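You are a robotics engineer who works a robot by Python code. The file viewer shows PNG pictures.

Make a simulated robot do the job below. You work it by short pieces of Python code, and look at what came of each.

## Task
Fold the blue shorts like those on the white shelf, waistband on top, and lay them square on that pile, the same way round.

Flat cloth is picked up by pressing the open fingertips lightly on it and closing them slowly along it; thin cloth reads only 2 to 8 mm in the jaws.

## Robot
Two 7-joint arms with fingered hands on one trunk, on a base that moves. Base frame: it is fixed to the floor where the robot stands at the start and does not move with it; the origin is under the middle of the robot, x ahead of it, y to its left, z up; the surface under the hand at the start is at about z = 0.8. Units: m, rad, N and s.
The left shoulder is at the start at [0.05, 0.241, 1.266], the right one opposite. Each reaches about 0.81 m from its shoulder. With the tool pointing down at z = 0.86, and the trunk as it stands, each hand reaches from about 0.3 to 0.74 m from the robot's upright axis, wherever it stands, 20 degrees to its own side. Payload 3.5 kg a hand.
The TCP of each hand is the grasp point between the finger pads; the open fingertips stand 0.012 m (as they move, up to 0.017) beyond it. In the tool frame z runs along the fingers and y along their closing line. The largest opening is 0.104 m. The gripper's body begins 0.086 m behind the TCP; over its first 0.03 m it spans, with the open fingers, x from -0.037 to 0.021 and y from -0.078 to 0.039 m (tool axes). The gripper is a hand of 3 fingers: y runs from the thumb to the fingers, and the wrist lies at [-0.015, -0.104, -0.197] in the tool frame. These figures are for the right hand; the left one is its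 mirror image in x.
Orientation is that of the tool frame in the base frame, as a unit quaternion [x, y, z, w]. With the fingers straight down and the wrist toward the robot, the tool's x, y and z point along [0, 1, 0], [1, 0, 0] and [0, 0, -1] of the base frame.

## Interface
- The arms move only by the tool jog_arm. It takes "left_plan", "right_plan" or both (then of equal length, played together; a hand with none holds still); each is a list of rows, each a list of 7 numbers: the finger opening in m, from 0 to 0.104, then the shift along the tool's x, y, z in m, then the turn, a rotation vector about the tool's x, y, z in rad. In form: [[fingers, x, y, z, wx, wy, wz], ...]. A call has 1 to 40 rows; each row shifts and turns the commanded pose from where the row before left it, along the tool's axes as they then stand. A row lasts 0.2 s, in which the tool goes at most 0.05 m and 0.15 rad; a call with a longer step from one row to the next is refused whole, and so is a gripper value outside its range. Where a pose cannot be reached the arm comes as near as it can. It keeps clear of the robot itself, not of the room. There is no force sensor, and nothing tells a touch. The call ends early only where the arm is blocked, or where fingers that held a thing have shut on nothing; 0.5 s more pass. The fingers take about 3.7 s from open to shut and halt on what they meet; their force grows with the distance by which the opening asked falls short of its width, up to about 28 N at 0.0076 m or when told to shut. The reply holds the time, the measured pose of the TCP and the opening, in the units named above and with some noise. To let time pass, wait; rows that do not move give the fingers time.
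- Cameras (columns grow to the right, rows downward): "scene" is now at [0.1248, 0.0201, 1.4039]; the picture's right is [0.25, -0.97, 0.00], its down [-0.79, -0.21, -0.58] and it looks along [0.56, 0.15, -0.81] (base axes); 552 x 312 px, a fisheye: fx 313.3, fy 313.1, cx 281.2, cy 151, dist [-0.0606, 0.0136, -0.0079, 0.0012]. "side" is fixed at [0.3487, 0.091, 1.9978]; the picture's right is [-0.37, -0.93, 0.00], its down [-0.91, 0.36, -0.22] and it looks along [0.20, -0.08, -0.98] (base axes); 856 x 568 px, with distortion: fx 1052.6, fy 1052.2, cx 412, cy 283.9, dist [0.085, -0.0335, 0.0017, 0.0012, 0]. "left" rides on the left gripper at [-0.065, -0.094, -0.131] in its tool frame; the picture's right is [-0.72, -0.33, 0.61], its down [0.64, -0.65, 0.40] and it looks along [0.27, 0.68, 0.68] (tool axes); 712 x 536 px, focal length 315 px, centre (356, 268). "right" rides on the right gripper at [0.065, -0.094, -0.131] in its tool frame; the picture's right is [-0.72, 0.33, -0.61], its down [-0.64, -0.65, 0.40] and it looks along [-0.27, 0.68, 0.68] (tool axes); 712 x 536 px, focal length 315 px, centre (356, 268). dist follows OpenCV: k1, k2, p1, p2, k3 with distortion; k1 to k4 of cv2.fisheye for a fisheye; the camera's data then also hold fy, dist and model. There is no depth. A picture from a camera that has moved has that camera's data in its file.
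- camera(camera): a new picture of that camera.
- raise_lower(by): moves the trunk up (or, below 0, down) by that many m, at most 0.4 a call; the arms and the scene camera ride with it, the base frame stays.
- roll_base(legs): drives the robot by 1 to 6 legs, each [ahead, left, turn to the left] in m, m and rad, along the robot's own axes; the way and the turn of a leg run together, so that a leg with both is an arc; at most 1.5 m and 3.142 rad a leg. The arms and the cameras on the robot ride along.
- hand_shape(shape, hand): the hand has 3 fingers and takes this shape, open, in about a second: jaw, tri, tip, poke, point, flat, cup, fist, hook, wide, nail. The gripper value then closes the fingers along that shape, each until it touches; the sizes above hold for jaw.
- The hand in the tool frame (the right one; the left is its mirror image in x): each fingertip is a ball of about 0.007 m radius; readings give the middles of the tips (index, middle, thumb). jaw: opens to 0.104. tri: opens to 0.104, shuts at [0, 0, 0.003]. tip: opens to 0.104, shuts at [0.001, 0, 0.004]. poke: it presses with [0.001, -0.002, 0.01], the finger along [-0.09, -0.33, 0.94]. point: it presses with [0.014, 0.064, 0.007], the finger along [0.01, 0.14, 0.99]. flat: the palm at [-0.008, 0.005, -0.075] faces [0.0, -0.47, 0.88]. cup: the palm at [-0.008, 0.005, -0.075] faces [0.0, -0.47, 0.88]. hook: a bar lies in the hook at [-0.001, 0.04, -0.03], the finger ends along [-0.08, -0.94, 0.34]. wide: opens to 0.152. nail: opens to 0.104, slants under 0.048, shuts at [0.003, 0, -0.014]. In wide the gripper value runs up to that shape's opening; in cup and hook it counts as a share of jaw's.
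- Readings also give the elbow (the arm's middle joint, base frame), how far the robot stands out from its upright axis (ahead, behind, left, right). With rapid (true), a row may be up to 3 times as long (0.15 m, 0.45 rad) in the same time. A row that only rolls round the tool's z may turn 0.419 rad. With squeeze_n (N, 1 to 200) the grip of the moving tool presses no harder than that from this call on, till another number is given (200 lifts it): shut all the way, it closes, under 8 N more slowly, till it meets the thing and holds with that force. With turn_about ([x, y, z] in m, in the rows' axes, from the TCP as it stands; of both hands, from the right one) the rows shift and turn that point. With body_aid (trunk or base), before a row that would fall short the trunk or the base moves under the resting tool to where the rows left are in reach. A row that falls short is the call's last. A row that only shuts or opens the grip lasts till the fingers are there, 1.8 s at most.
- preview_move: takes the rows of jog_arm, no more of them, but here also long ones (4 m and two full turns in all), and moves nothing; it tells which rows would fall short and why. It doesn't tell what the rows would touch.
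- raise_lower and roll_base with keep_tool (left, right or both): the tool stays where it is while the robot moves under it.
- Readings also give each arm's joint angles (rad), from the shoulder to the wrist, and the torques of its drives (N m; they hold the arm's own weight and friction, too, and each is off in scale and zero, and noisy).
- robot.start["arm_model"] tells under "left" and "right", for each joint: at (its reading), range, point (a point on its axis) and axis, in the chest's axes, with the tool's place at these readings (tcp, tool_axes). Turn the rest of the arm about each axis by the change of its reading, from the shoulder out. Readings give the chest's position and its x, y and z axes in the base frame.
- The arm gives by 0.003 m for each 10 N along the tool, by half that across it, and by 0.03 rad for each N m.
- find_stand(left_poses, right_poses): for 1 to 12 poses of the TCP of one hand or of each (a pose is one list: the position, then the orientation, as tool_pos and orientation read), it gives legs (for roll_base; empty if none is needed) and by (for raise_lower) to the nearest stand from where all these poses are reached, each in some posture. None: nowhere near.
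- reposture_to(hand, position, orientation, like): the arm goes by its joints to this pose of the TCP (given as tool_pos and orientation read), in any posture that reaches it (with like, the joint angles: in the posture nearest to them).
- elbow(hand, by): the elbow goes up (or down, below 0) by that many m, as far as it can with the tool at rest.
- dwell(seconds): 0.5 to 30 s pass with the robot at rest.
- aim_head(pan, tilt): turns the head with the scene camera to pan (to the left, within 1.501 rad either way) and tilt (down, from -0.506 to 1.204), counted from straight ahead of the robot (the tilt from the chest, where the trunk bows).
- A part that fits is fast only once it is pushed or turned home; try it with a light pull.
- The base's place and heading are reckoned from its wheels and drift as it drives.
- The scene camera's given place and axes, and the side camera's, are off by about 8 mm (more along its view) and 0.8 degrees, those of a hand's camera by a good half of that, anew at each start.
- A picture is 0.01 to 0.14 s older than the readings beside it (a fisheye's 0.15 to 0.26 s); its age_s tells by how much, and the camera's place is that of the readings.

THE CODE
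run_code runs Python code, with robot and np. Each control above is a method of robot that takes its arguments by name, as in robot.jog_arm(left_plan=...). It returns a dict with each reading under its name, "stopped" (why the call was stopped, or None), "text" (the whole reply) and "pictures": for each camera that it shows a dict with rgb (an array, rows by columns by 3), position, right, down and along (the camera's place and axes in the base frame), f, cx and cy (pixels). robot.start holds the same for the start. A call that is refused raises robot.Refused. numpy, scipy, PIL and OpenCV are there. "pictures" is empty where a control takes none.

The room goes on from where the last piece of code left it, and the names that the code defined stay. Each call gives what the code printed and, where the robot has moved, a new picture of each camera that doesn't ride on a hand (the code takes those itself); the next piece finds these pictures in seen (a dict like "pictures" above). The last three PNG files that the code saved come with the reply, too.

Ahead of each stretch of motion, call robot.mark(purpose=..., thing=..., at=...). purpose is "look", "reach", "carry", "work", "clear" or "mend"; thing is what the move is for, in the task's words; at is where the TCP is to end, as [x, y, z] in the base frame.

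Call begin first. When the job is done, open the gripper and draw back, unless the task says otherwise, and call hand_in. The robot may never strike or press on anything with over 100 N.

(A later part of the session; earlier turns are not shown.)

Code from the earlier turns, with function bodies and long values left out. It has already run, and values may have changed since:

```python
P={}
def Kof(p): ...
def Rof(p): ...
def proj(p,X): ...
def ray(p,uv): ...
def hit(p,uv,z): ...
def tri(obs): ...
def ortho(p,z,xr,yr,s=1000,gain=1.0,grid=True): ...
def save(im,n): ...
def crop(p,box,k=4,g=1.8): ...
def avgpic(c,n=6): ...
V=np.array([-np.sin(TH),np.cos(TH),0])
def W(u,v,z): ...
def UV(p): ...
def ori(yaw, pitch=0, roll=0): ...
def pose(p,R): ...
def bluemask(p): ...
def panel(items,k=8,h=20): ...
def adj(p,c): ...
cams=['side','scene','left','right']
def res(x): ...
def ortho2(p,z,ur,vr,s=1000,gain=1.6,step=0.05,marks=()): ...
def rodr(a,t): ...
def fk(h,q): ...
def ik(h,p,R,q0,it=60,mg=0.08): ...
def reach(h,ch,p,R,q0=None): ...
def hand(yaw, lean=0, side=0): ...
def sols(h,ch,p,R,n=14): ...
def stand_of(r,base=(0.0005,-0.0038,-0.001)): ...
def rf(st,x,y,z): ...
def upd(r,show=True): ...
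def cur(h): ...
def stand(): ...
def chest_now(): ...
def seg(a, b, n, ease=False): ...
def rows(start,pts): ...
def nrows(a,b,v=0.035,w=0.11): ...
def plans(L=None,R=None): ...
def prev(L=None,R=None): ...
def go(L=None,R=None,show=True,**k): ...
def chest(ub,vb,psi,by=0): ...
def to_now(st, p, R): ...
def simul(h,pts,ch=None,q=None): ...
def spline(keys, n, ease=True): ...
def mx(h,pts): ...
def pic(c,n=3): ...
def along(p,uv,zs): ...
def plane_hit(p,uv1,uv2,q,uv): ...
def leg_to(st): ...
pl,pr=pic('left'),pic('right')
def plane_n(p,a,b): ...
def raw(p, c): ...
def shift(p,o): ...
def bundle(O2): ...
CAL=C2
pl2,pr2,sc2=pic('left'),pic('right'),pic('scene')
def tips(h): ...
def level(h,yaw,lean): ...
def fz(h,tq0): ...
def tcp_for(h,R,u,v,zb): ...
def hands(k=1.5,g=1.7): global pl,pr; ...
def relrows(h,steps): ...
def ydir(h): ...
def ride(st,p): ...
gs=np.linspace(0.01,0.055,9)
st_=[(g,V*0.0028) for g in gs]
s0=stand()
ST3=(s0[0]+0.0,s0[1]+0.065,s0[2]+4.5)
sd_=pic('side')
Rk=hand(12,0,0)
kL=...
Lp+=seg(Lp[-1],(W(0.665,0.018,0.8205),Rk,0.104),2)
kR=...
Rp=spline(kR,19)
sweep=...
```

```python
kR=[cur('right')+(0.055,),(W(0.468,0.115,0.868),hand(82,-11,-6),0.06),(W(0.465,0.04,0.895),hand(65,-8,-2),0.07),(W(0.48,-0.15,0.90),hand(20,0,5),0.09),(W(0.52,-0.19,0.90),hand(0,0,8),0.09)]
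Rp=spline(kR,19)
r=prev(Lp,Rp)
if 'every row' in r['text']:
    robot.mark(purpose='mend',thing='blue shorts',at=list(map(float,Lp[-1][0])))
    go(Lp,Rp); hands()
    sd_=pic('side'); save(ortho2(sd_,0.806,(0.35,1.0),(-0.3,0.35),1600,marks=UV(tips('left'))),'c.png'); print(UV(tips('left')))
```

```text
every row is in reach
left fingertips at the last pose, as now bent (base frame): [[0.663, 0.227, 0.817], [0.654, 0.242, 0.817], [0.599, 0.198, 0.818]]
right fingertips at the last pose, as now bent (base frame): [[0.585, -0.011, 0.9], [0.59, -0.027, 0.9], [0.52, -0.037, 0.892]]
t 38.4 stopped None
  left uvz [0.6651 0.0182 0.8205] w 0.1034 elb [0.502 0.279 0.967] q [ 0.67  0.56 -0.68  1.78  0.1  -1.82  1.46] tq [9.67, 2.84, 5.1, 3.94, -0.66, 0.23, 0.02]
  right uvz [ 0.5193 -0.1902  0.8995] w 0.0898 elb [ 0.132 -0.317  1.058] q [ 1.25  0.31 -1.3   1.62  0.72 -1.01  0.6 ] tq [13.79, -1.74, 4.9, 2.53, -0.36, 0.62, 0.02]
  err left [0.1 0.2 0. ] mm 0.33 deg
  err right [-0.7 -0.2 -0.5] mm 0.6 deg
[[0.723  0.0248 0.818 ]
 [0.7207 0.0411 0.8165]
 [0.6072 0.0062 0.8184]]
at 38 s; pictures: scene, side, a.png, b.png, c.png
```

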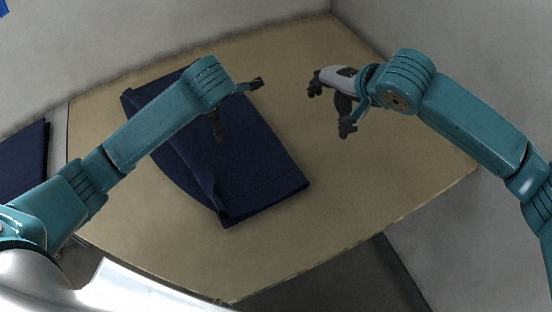

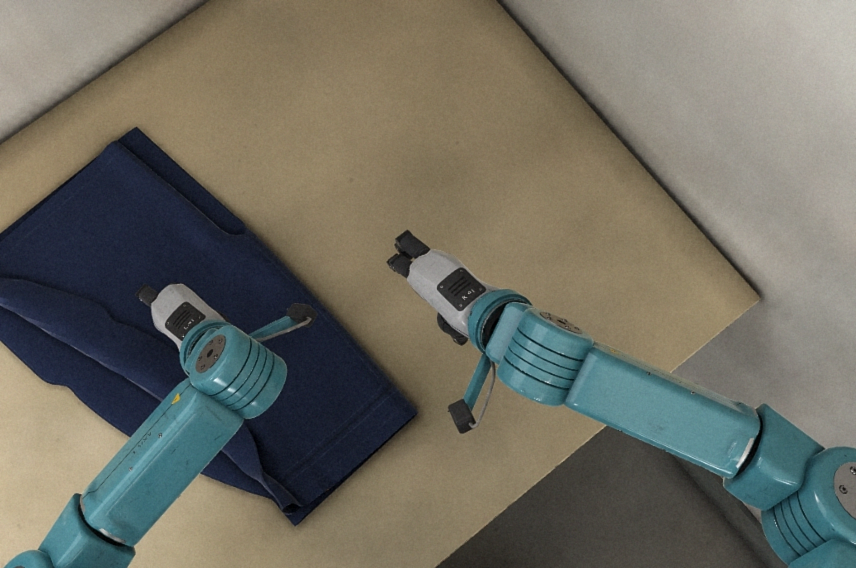

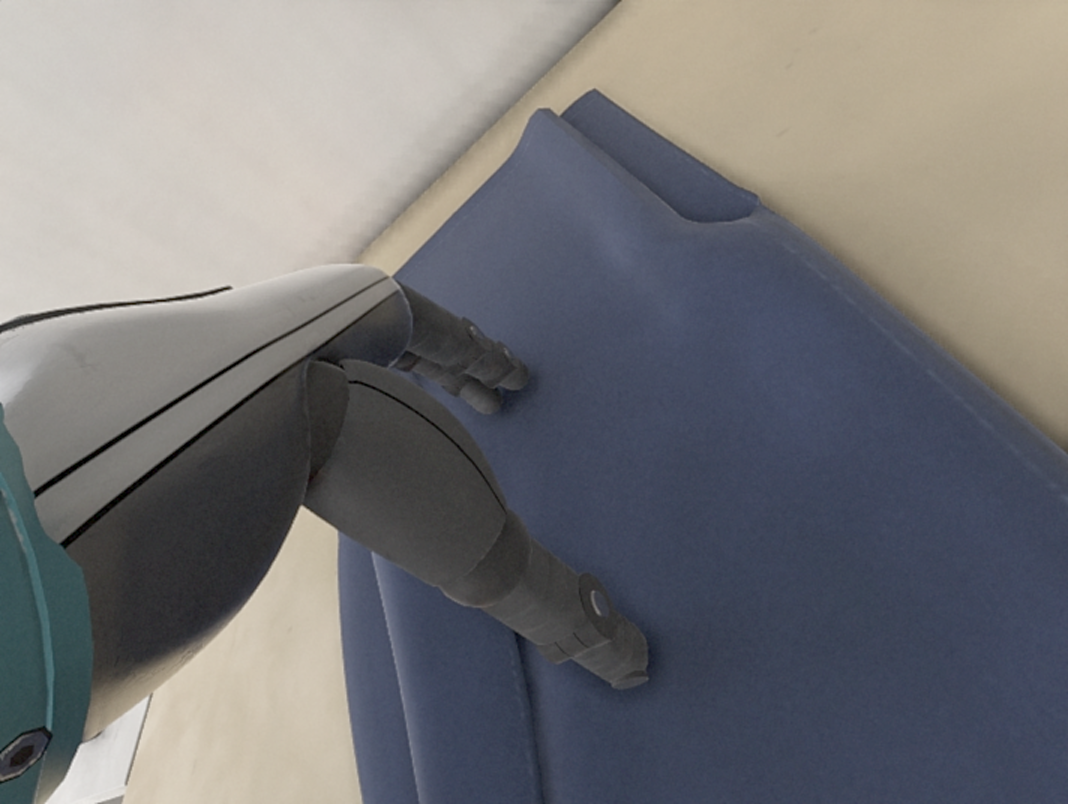

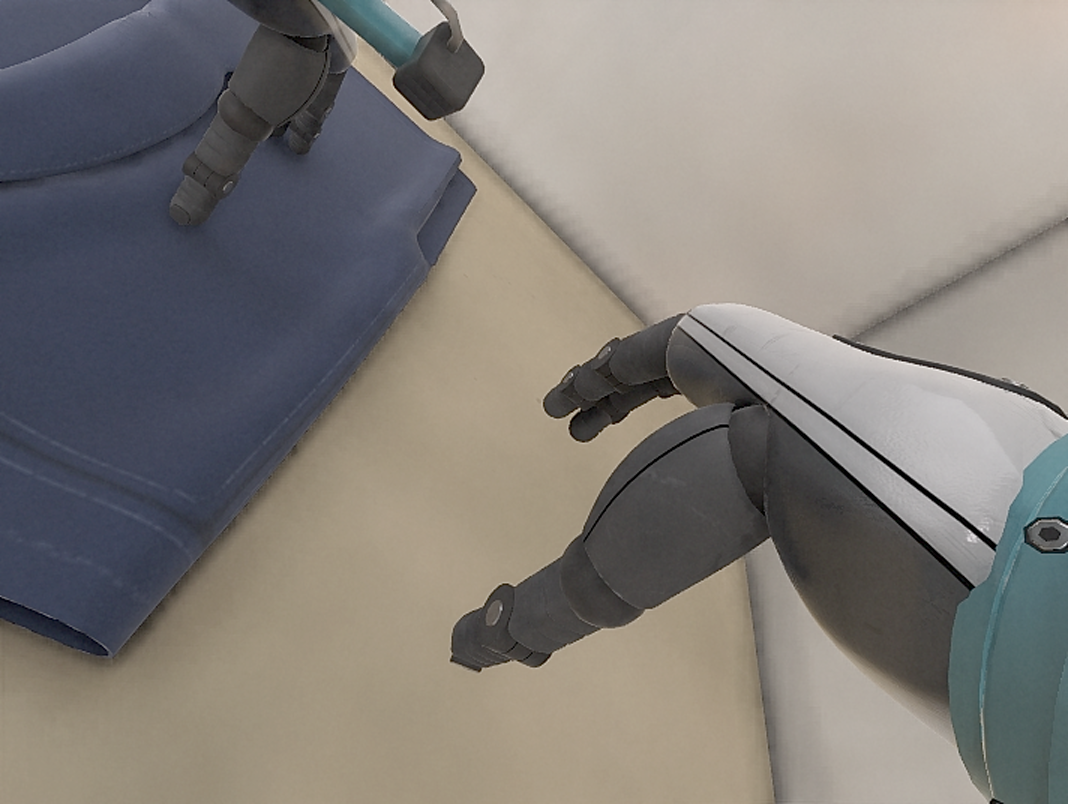

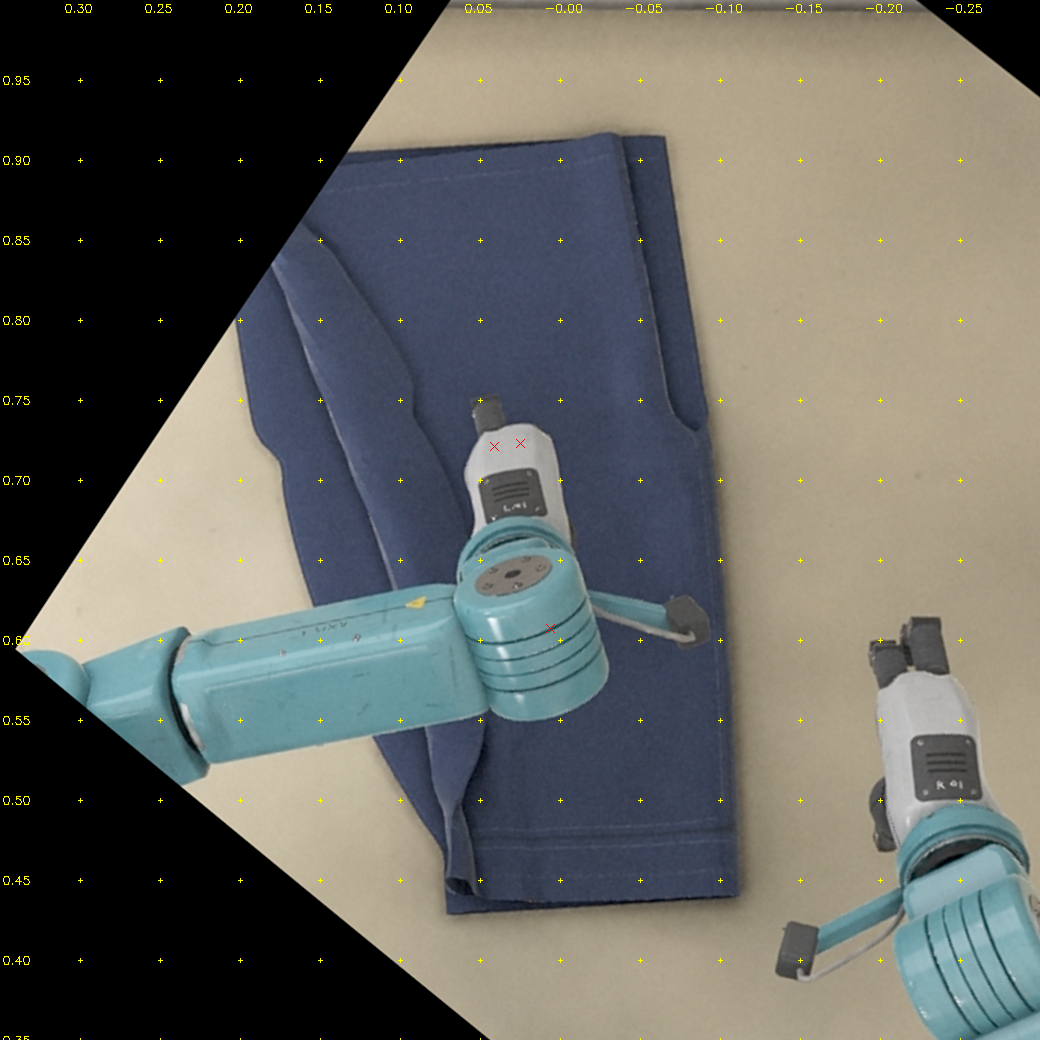

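```python
robot.mark(purpose='mend',thing='blue shorts',at=list(map(float,W(0.648,0.195,0.832))))
go(L=seg(cur('left')+(0.104,),(W(0.657,0.125,0.8205),Rk,0.104),7))
hands()
def top(z=0.806,marks=()):
    global sd_
    sd_=pic('side'); save(ortho2(sd_,z,(0.35,1.0),(-0.3,0.35),1600,marks=marks),'c.png')
top(marks=UV(tips('left')))
```

```text
t 40.1 stopped None
  left uvz [0.6567 0.1256 0.8209] w 0.1034 elb [0.489 0.391 0.987] q [ 0.36  0.86 -0.48  2.08  0.22 -1.74  1.51] tq [7.15, 6.2, 5.51, 3.23, -0.57, -0.04, -0.03]
  right uvz [ 0.5191 -0.1899  0.8995] w 0.0898 elb [ 0.132 -0.317  1.058] q [ 1.25  0.31 -1.3   1.62  0.72 -1.01  0.6 ] tq [14.58, -1.97, 5.46, 2.34, -0.28, 0.47, 0.08]
  err left [-0.3  0.6  0.4] mm 0.47 deg
at 40 s; pictures: scene, side, a.png, b.png, c.png
```

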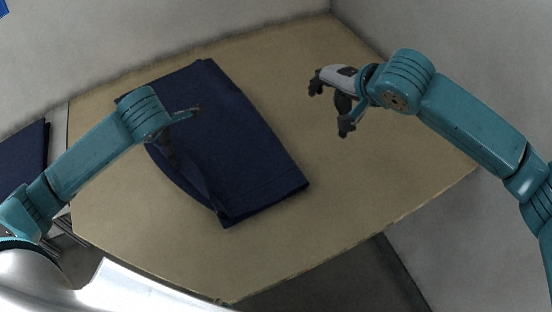

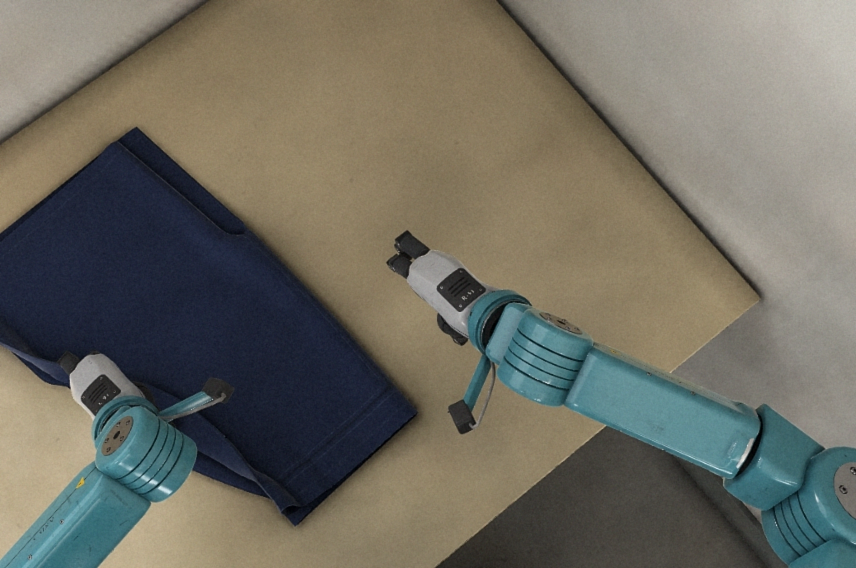

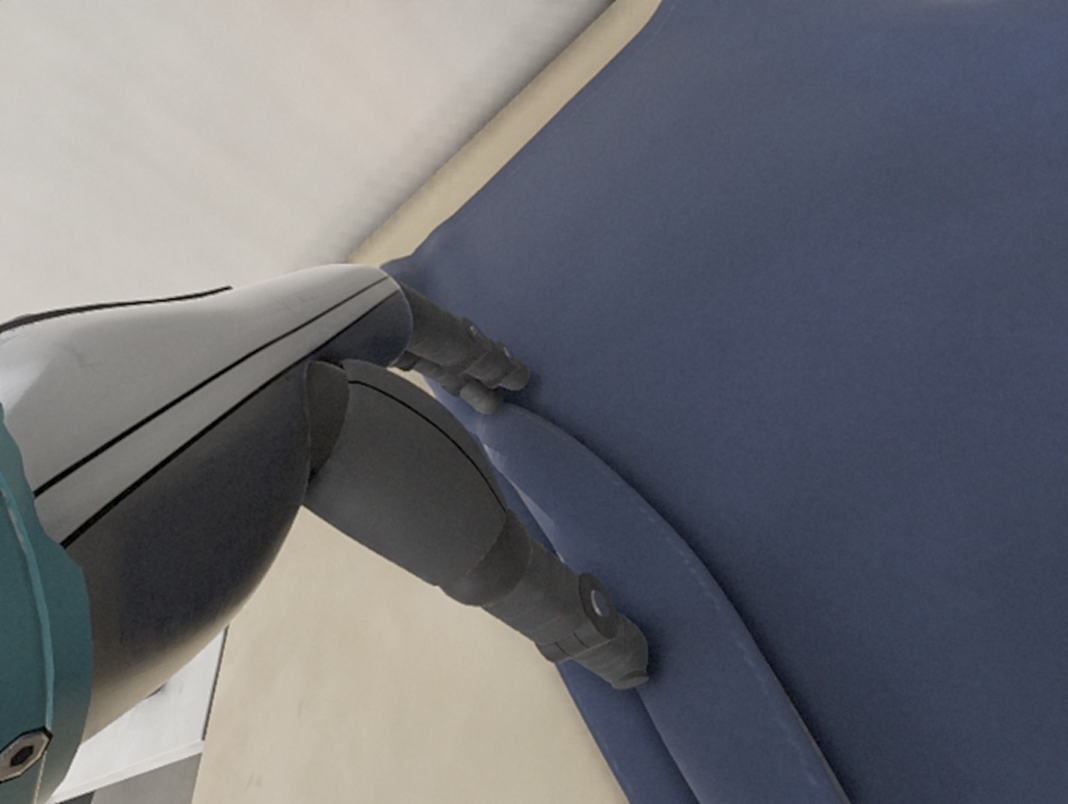

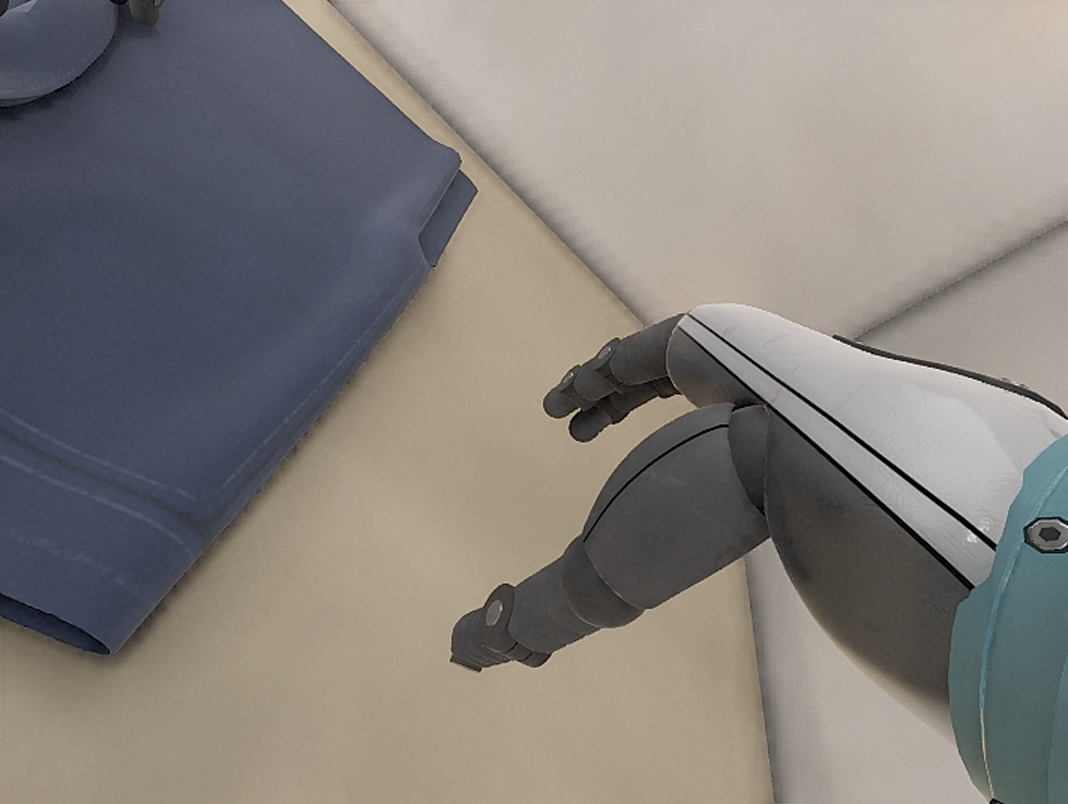

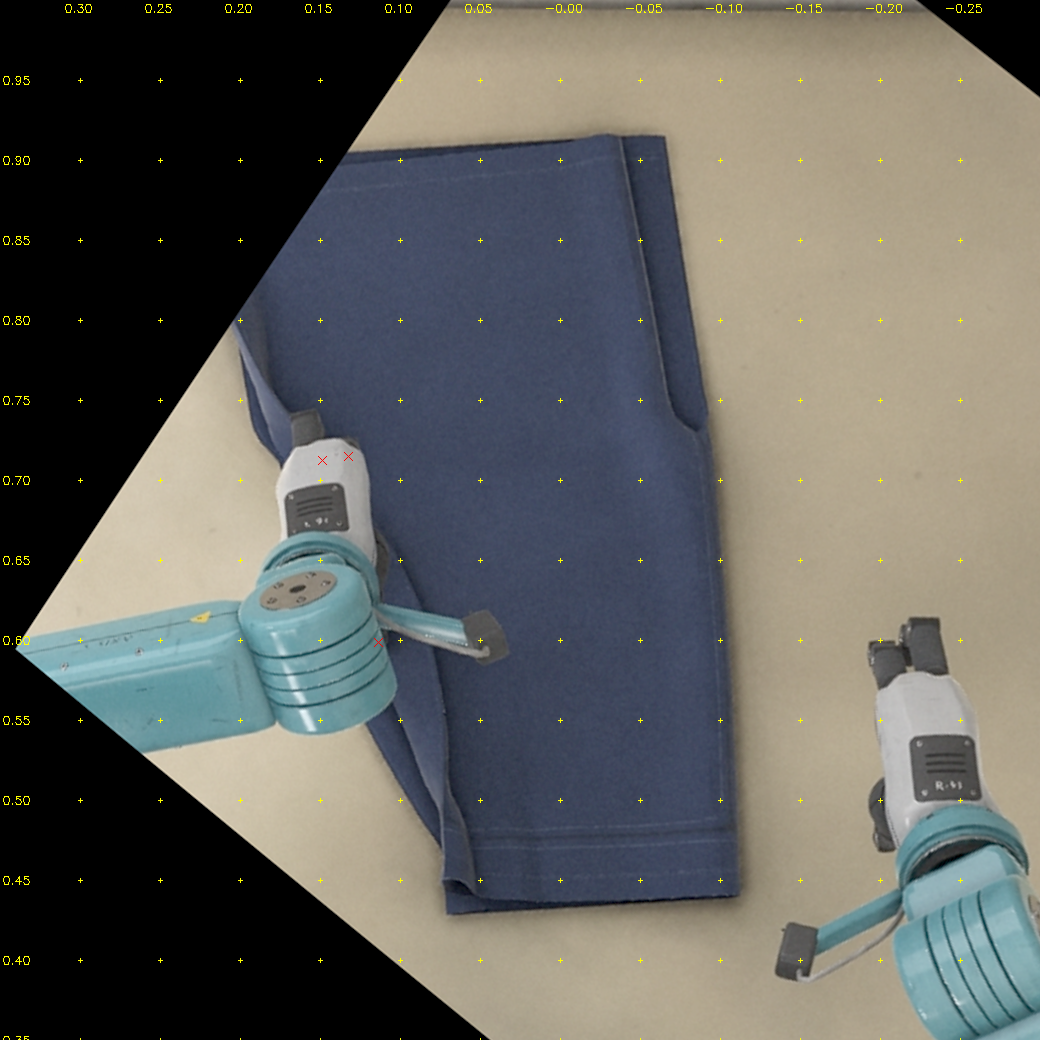

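```python
go(L=seg(cur('left')+(0.104,),(W(0.645,0.165,0.8215),Rk,0.104),4))
hands(); top(marks=UV(tips('left')))
```

```text
t 41.8 stopped None
  left uvz [0.6447 0.1646 0.8211] w 0.1034 elb [0.482 0.43  1.01 ] q [ 0.21  0.98 -0.42  2.18  0.27 -1.7   1.58] tq [5.62, 7.3, 5.76, 3.26, -0.79, 0.12, 0.03]
  right uvz [ 0.5192 -0.1899  0.8994] w 0.0898 elb [ 0.132 -0.317  1.058] q [ 1.25  0.31 -1.3   1.62  0.72 -1.01  0.6 ] tq [14.51, -1.74, 4.93, 2.73, -0.29, 0.52, 0.06]
  err left [-0.3 -0.4 -0.4] mm 0.37 deg
at 42 s; pictures: scene, side, a.png, b.png, c.png
```

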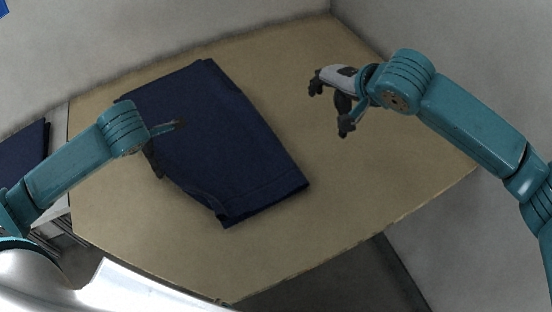

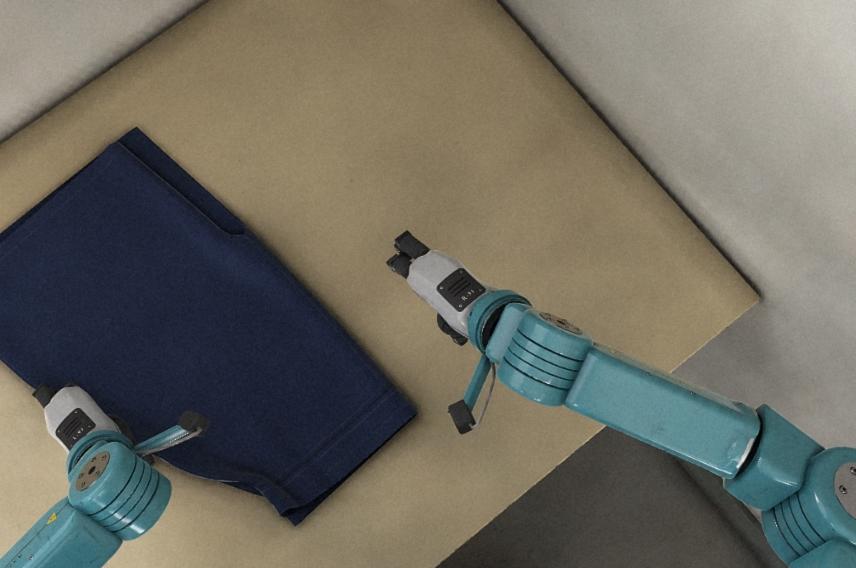

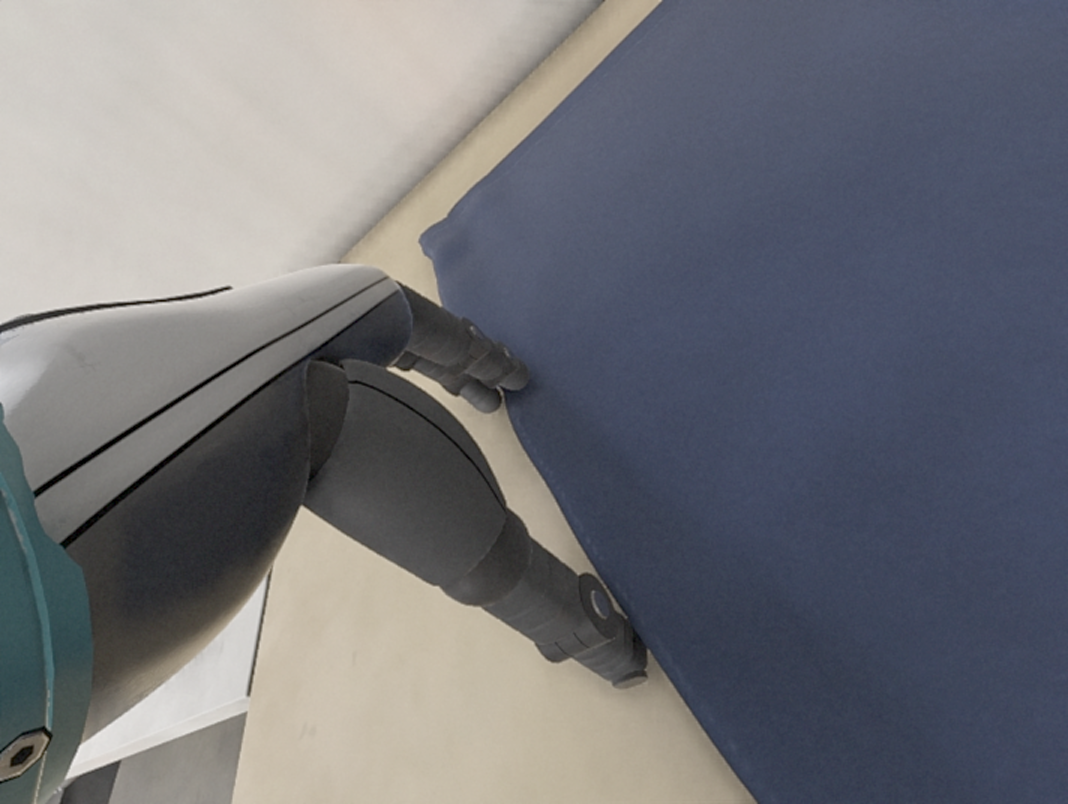

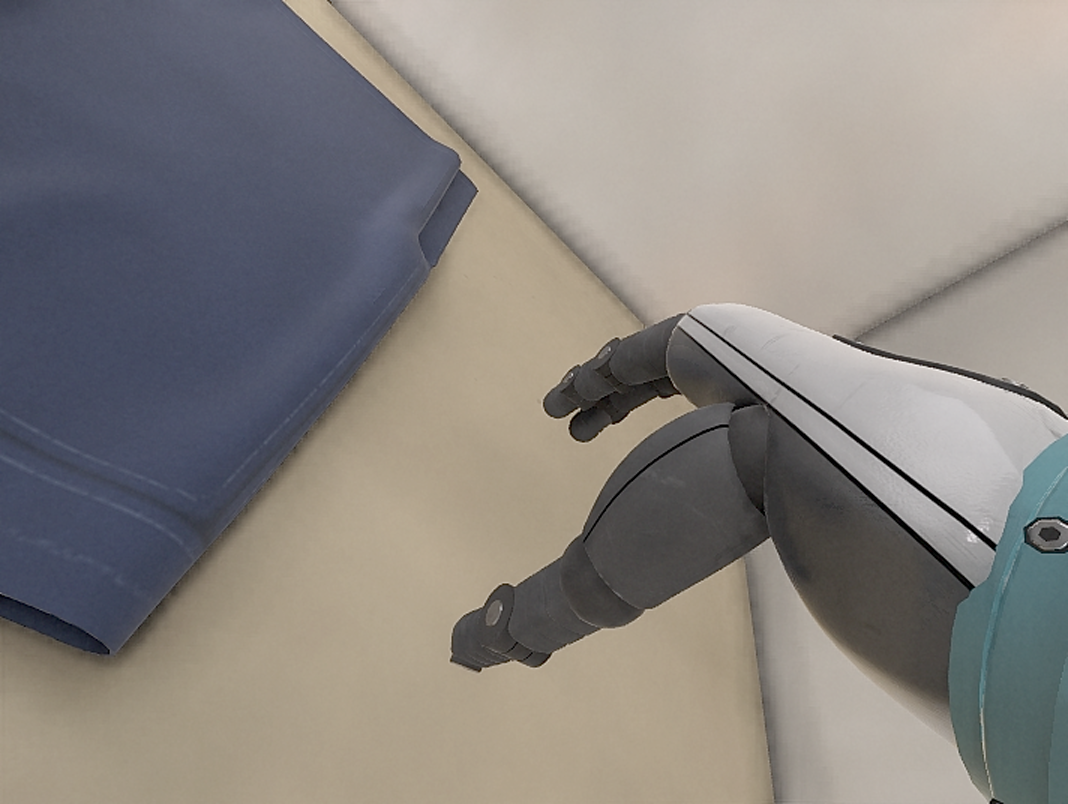

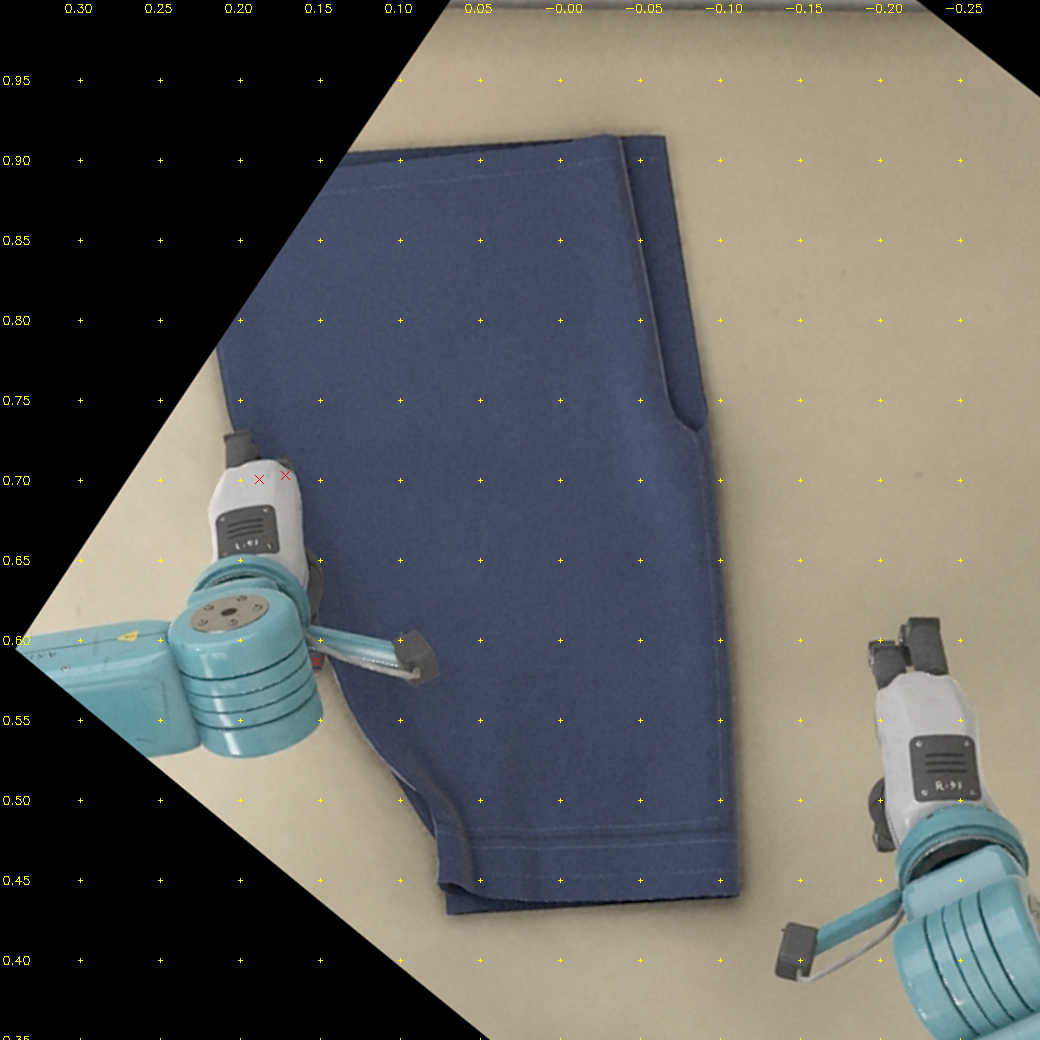

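```python
PA={c:adj(P[c],CAL[c]) for c in cams}
def sc_(x,y): return (20+x/8-0.44,40+y/8-0.44)
def lf_(x,y): return (130+x/6-0.42,350+y/6-0.42)
for nm,o in [('top far right',[(PA['scene'],sc_(893,157)),(PA['left'],lf_(563,147))]),
             ('low far right',[(PA['scene'],sc_(921,201)),(PA['left'],lf_(626,153))]),
             ('top near right',[(PA['scene'],sc_(716,640)),(PA['left'],lf_(782,750))]),
             ('low near right',[(PA['scene'],sc_(718,683)),(PA['left'],lf_(836,790))]),
             ('band right',[(PA['scene'],sc_(738,535)),(PA['left'],lf_(712,640))]),
             ('hem/side cross',[(PA['scene'],sc_(376,540)),(PA['left'],lf_(335,1050))]),
             ('shelf corner',[(PA['scene'],sc_(858,772)),(PA['left'],lf_(1048,738))])]:
    X,e=tri(o); print(nm,UV(X),e)
save(ortho2(PA['scene'],0.85,(0.55,1.0),(0.35,0.85),2000,gain=2.2),'a.png')
save(ortho2(PA['left'],0.85,(0.55,1.0),(0.35,0.85),2000,gain=2.2),'b.png')
save(crop(adj(raw(pr2,'right'),CAL['right']),(400,0,530,190),6,2.0),'c.png')
```

```text
top far right [0.9259 0.4644 0.8392] [array([ 0. , -0.1]), array([0.1, 0.1])]
low far right [0.9082 0.449  0.8263] [array([ 0. , -0.1]), array([0.1, 0.1])]
top near right [0.6781 0.4736 0.8161] [array([-0.5, -1. ]), array([2. , 0.3])]
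low near right [0.6632 0.4712 0.8062] [array([-0.2, -0.4]), array([0.8, 0.1])]
band right [0.7023 0.4584 0.8442] [array([-0.4, -0.9]), array([1.6, 0.4])]
hem/side cross [0.7312 0.6606 0.8395] [array([-0.2, -0.7]), array([1.2, 0.4])]
shelf corner [0.6179 0.3968 0.8042] [array([-0.4, -0.4]), array([ 1. , -0.1])]
at 42 s; pictures: a.png, b.png, c.png
```

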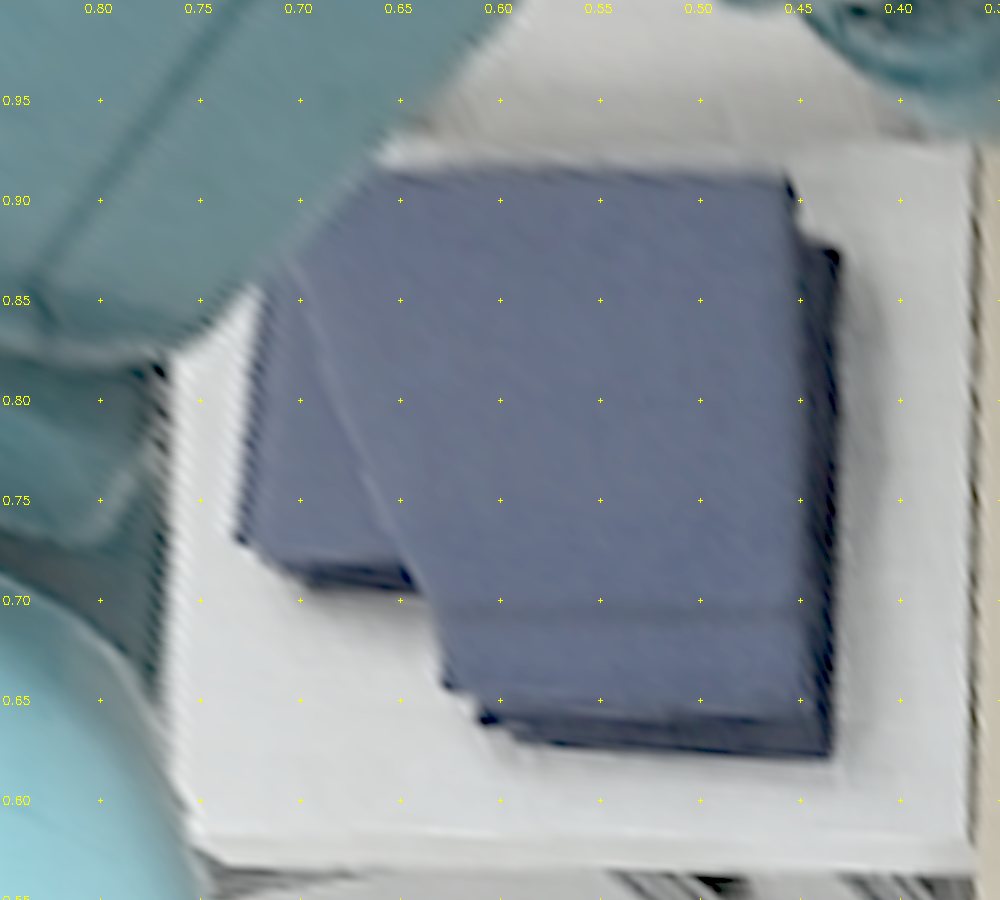

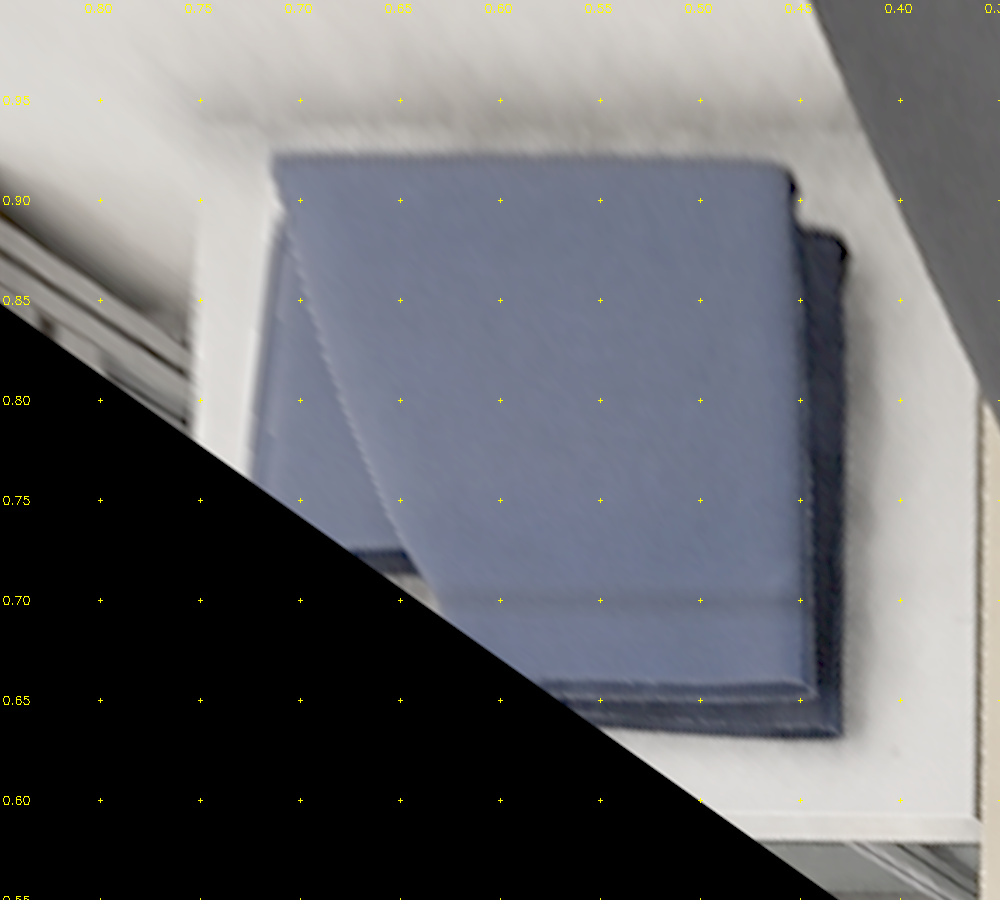

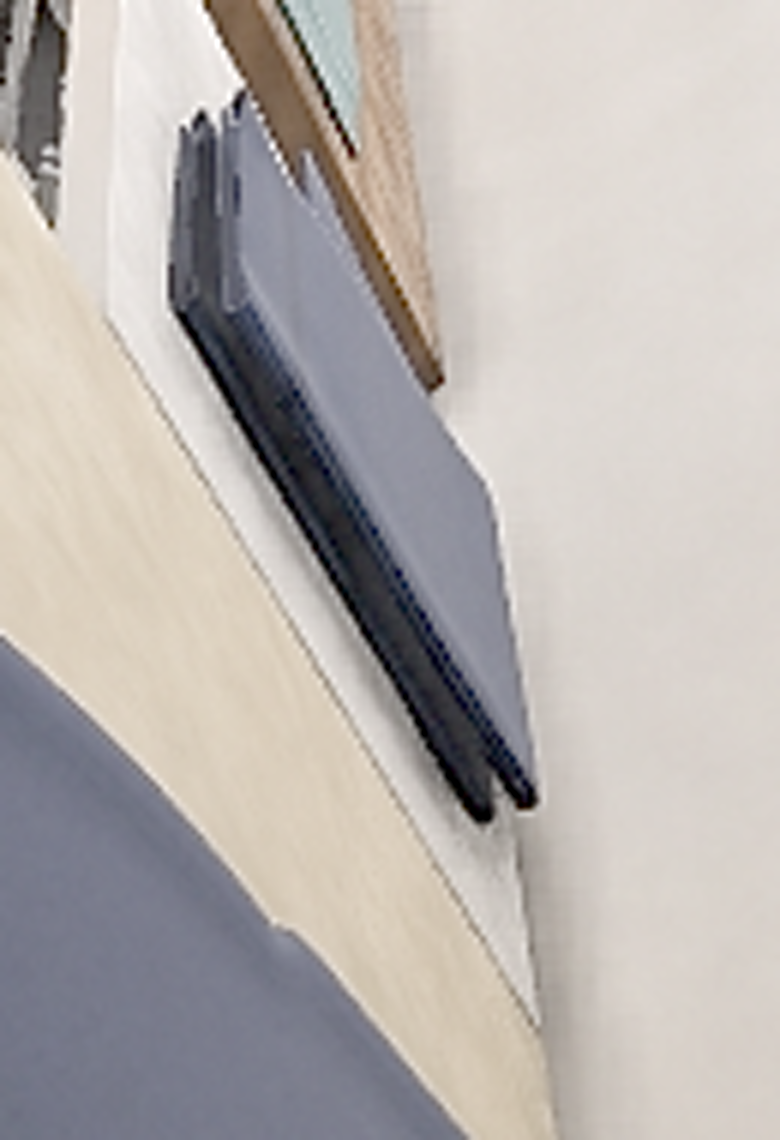

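```python
Lp=spline([cur('left')+(0.104,),(W(0.65,0.185,0.845),Rk,0.095),(W(0.68,0.165,0.885),hand(3),0.075)],6)
Rp=seg(cur('right')+(None,),(W(0.575,-0.12,0.89),hand(3,0,6),0.075),6,True)
r=prev(Lp,Rp)
if 'every row' in r['text']:
    robot.mark(purpose='reach',thing='blue shorts',at=list(map(float,Lp[-1][0])))
    go(Lp,Rp)
    r=upd(robot.roll_base(legs=[leg_to((0.085,0.09,1.0))],keep_tool='both')); print(stand())
    hands(); top()
```

```text
every row is in reach
left fingertips at the last pose, as now bent (base frame): [[0.657, 0.374, 0.882], [0.652, 0.39, 0.881], [0.545, 0.339, 0.883]]
right fingertips at the last pose, as now bent (base frame): [[0.632, 0.08, 0.891], [0.638, 0.064, 0.892], [0.536, 0.038, 0.881]]
t 43.7 stopped None
  left uvz [0.6801 0.1652 0.8849] w 0.0713 elb [0.503 0.442 1.051] q [ 0.28  1.12 -0.29  2.19  0.49 -1.63  1.39] tq [6.06, 8.39, 6.22, 2.73, -0.76, 0.3, 0.04]
  right uvz [ 0.5756 -0.1203  0.8906] w 0.0748 elb [ 0.197 -0.256  1.061] q [ 1.27  0.02 -1.33  1.33  0.71 -1.01  0.56] tq [14.22, -2.8, 4.55, 2.83, -0.35, 0.59, 0.08]
  err left [ 0.1  0.2 -0.1] mm 0.17 deg
  err right [ 0.6 -0.3  0.6] mm 0.33 deg
t 50.4 stopped None
  left uvz [0.6795 0.171  0.8847] w 0.0739 elb [0.39  0.375 1.007] q [ 1.03  0.19 -0.9   1.49  0.29 -1.52  0.88] tq [13.3, -0.98, 5.2, 4.37, -0.47, 0.42, 0.01]
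  right uvz [ 0.5778 -0.1154  0.89  ] w 0.0748 elb [ 0.317 -0.383  1.073] q [ 1.02  1.   -1.17  2.21  0.48 -1.28  1.17] tq [9.92, 3.13, 4.82, 1.95, -0.58, 0.34, 0.0]
(np.float64(0.07986231180731383), np.float64(0.09264200533662569), np.float64(1.6076072393171654))
at 50 s; pictures: scene, side, a.png, b.png, c.png
```

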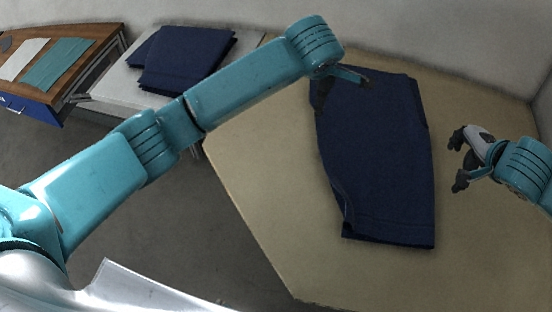

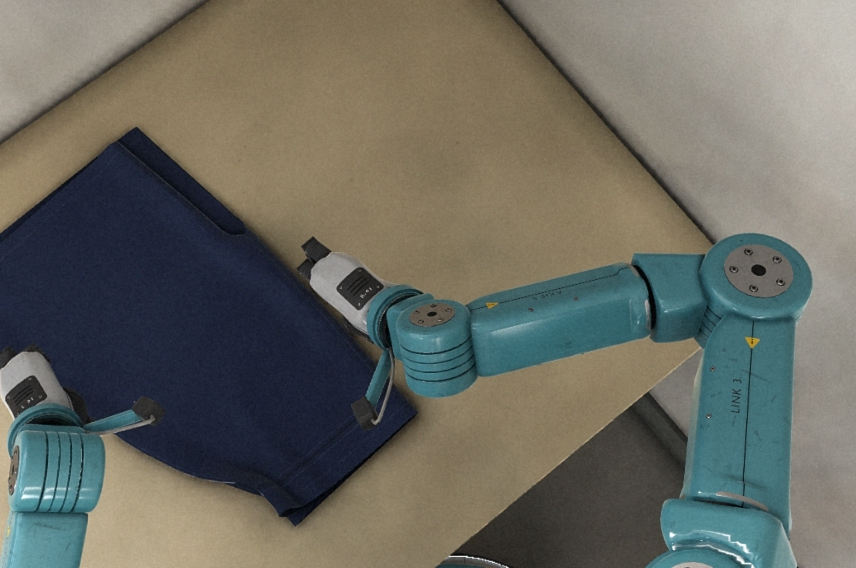

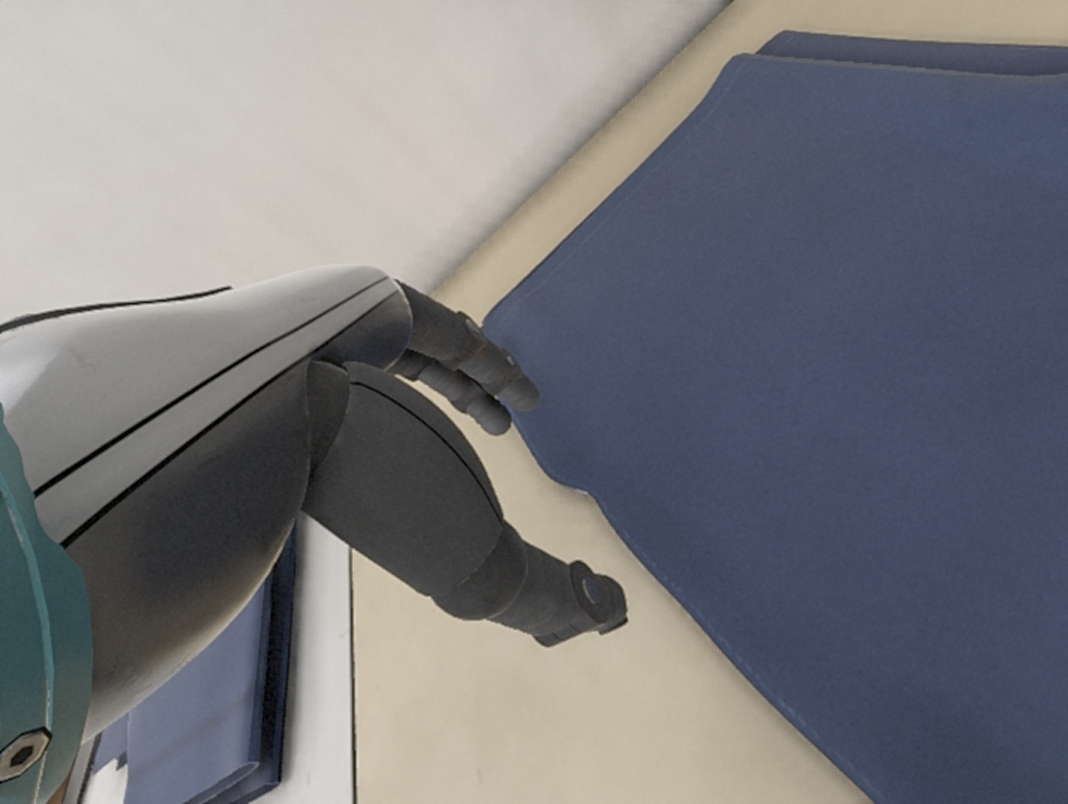

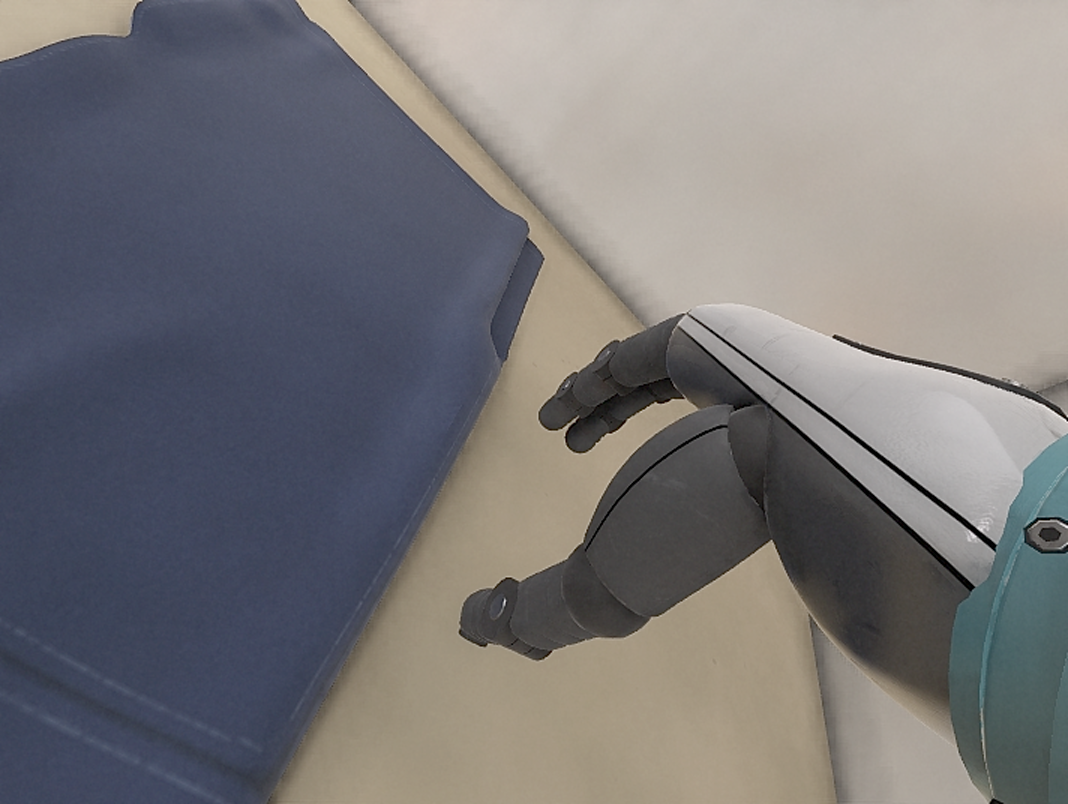

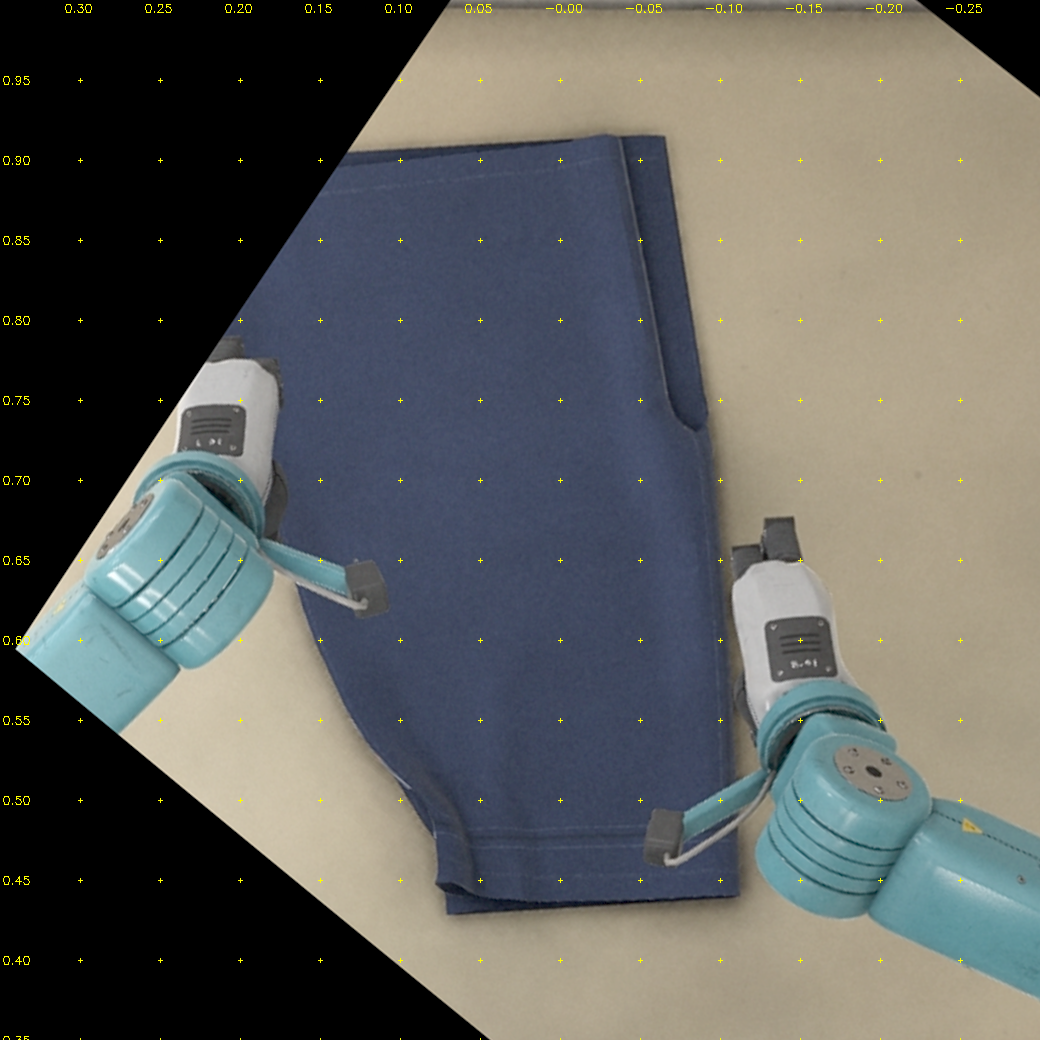

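```python
sc=pic('scene',8); sc_p=sc
save(ortho2(sc,0.835,(0.55,1.0),(0.35,0.85),2000,gain=2.2),'a.png')
save(ortho2(sc,0.806,(0.38,1.0),(-0.2,0.35),1600,gain=2.2),'b.png')
save(ortho2(pl,0.806,(0.55,1.0),(-0.15,0.3),2000,gain=1.8),'c.png')
```

```text
at 50 s; pictures: a.png, b.png, c.png
```

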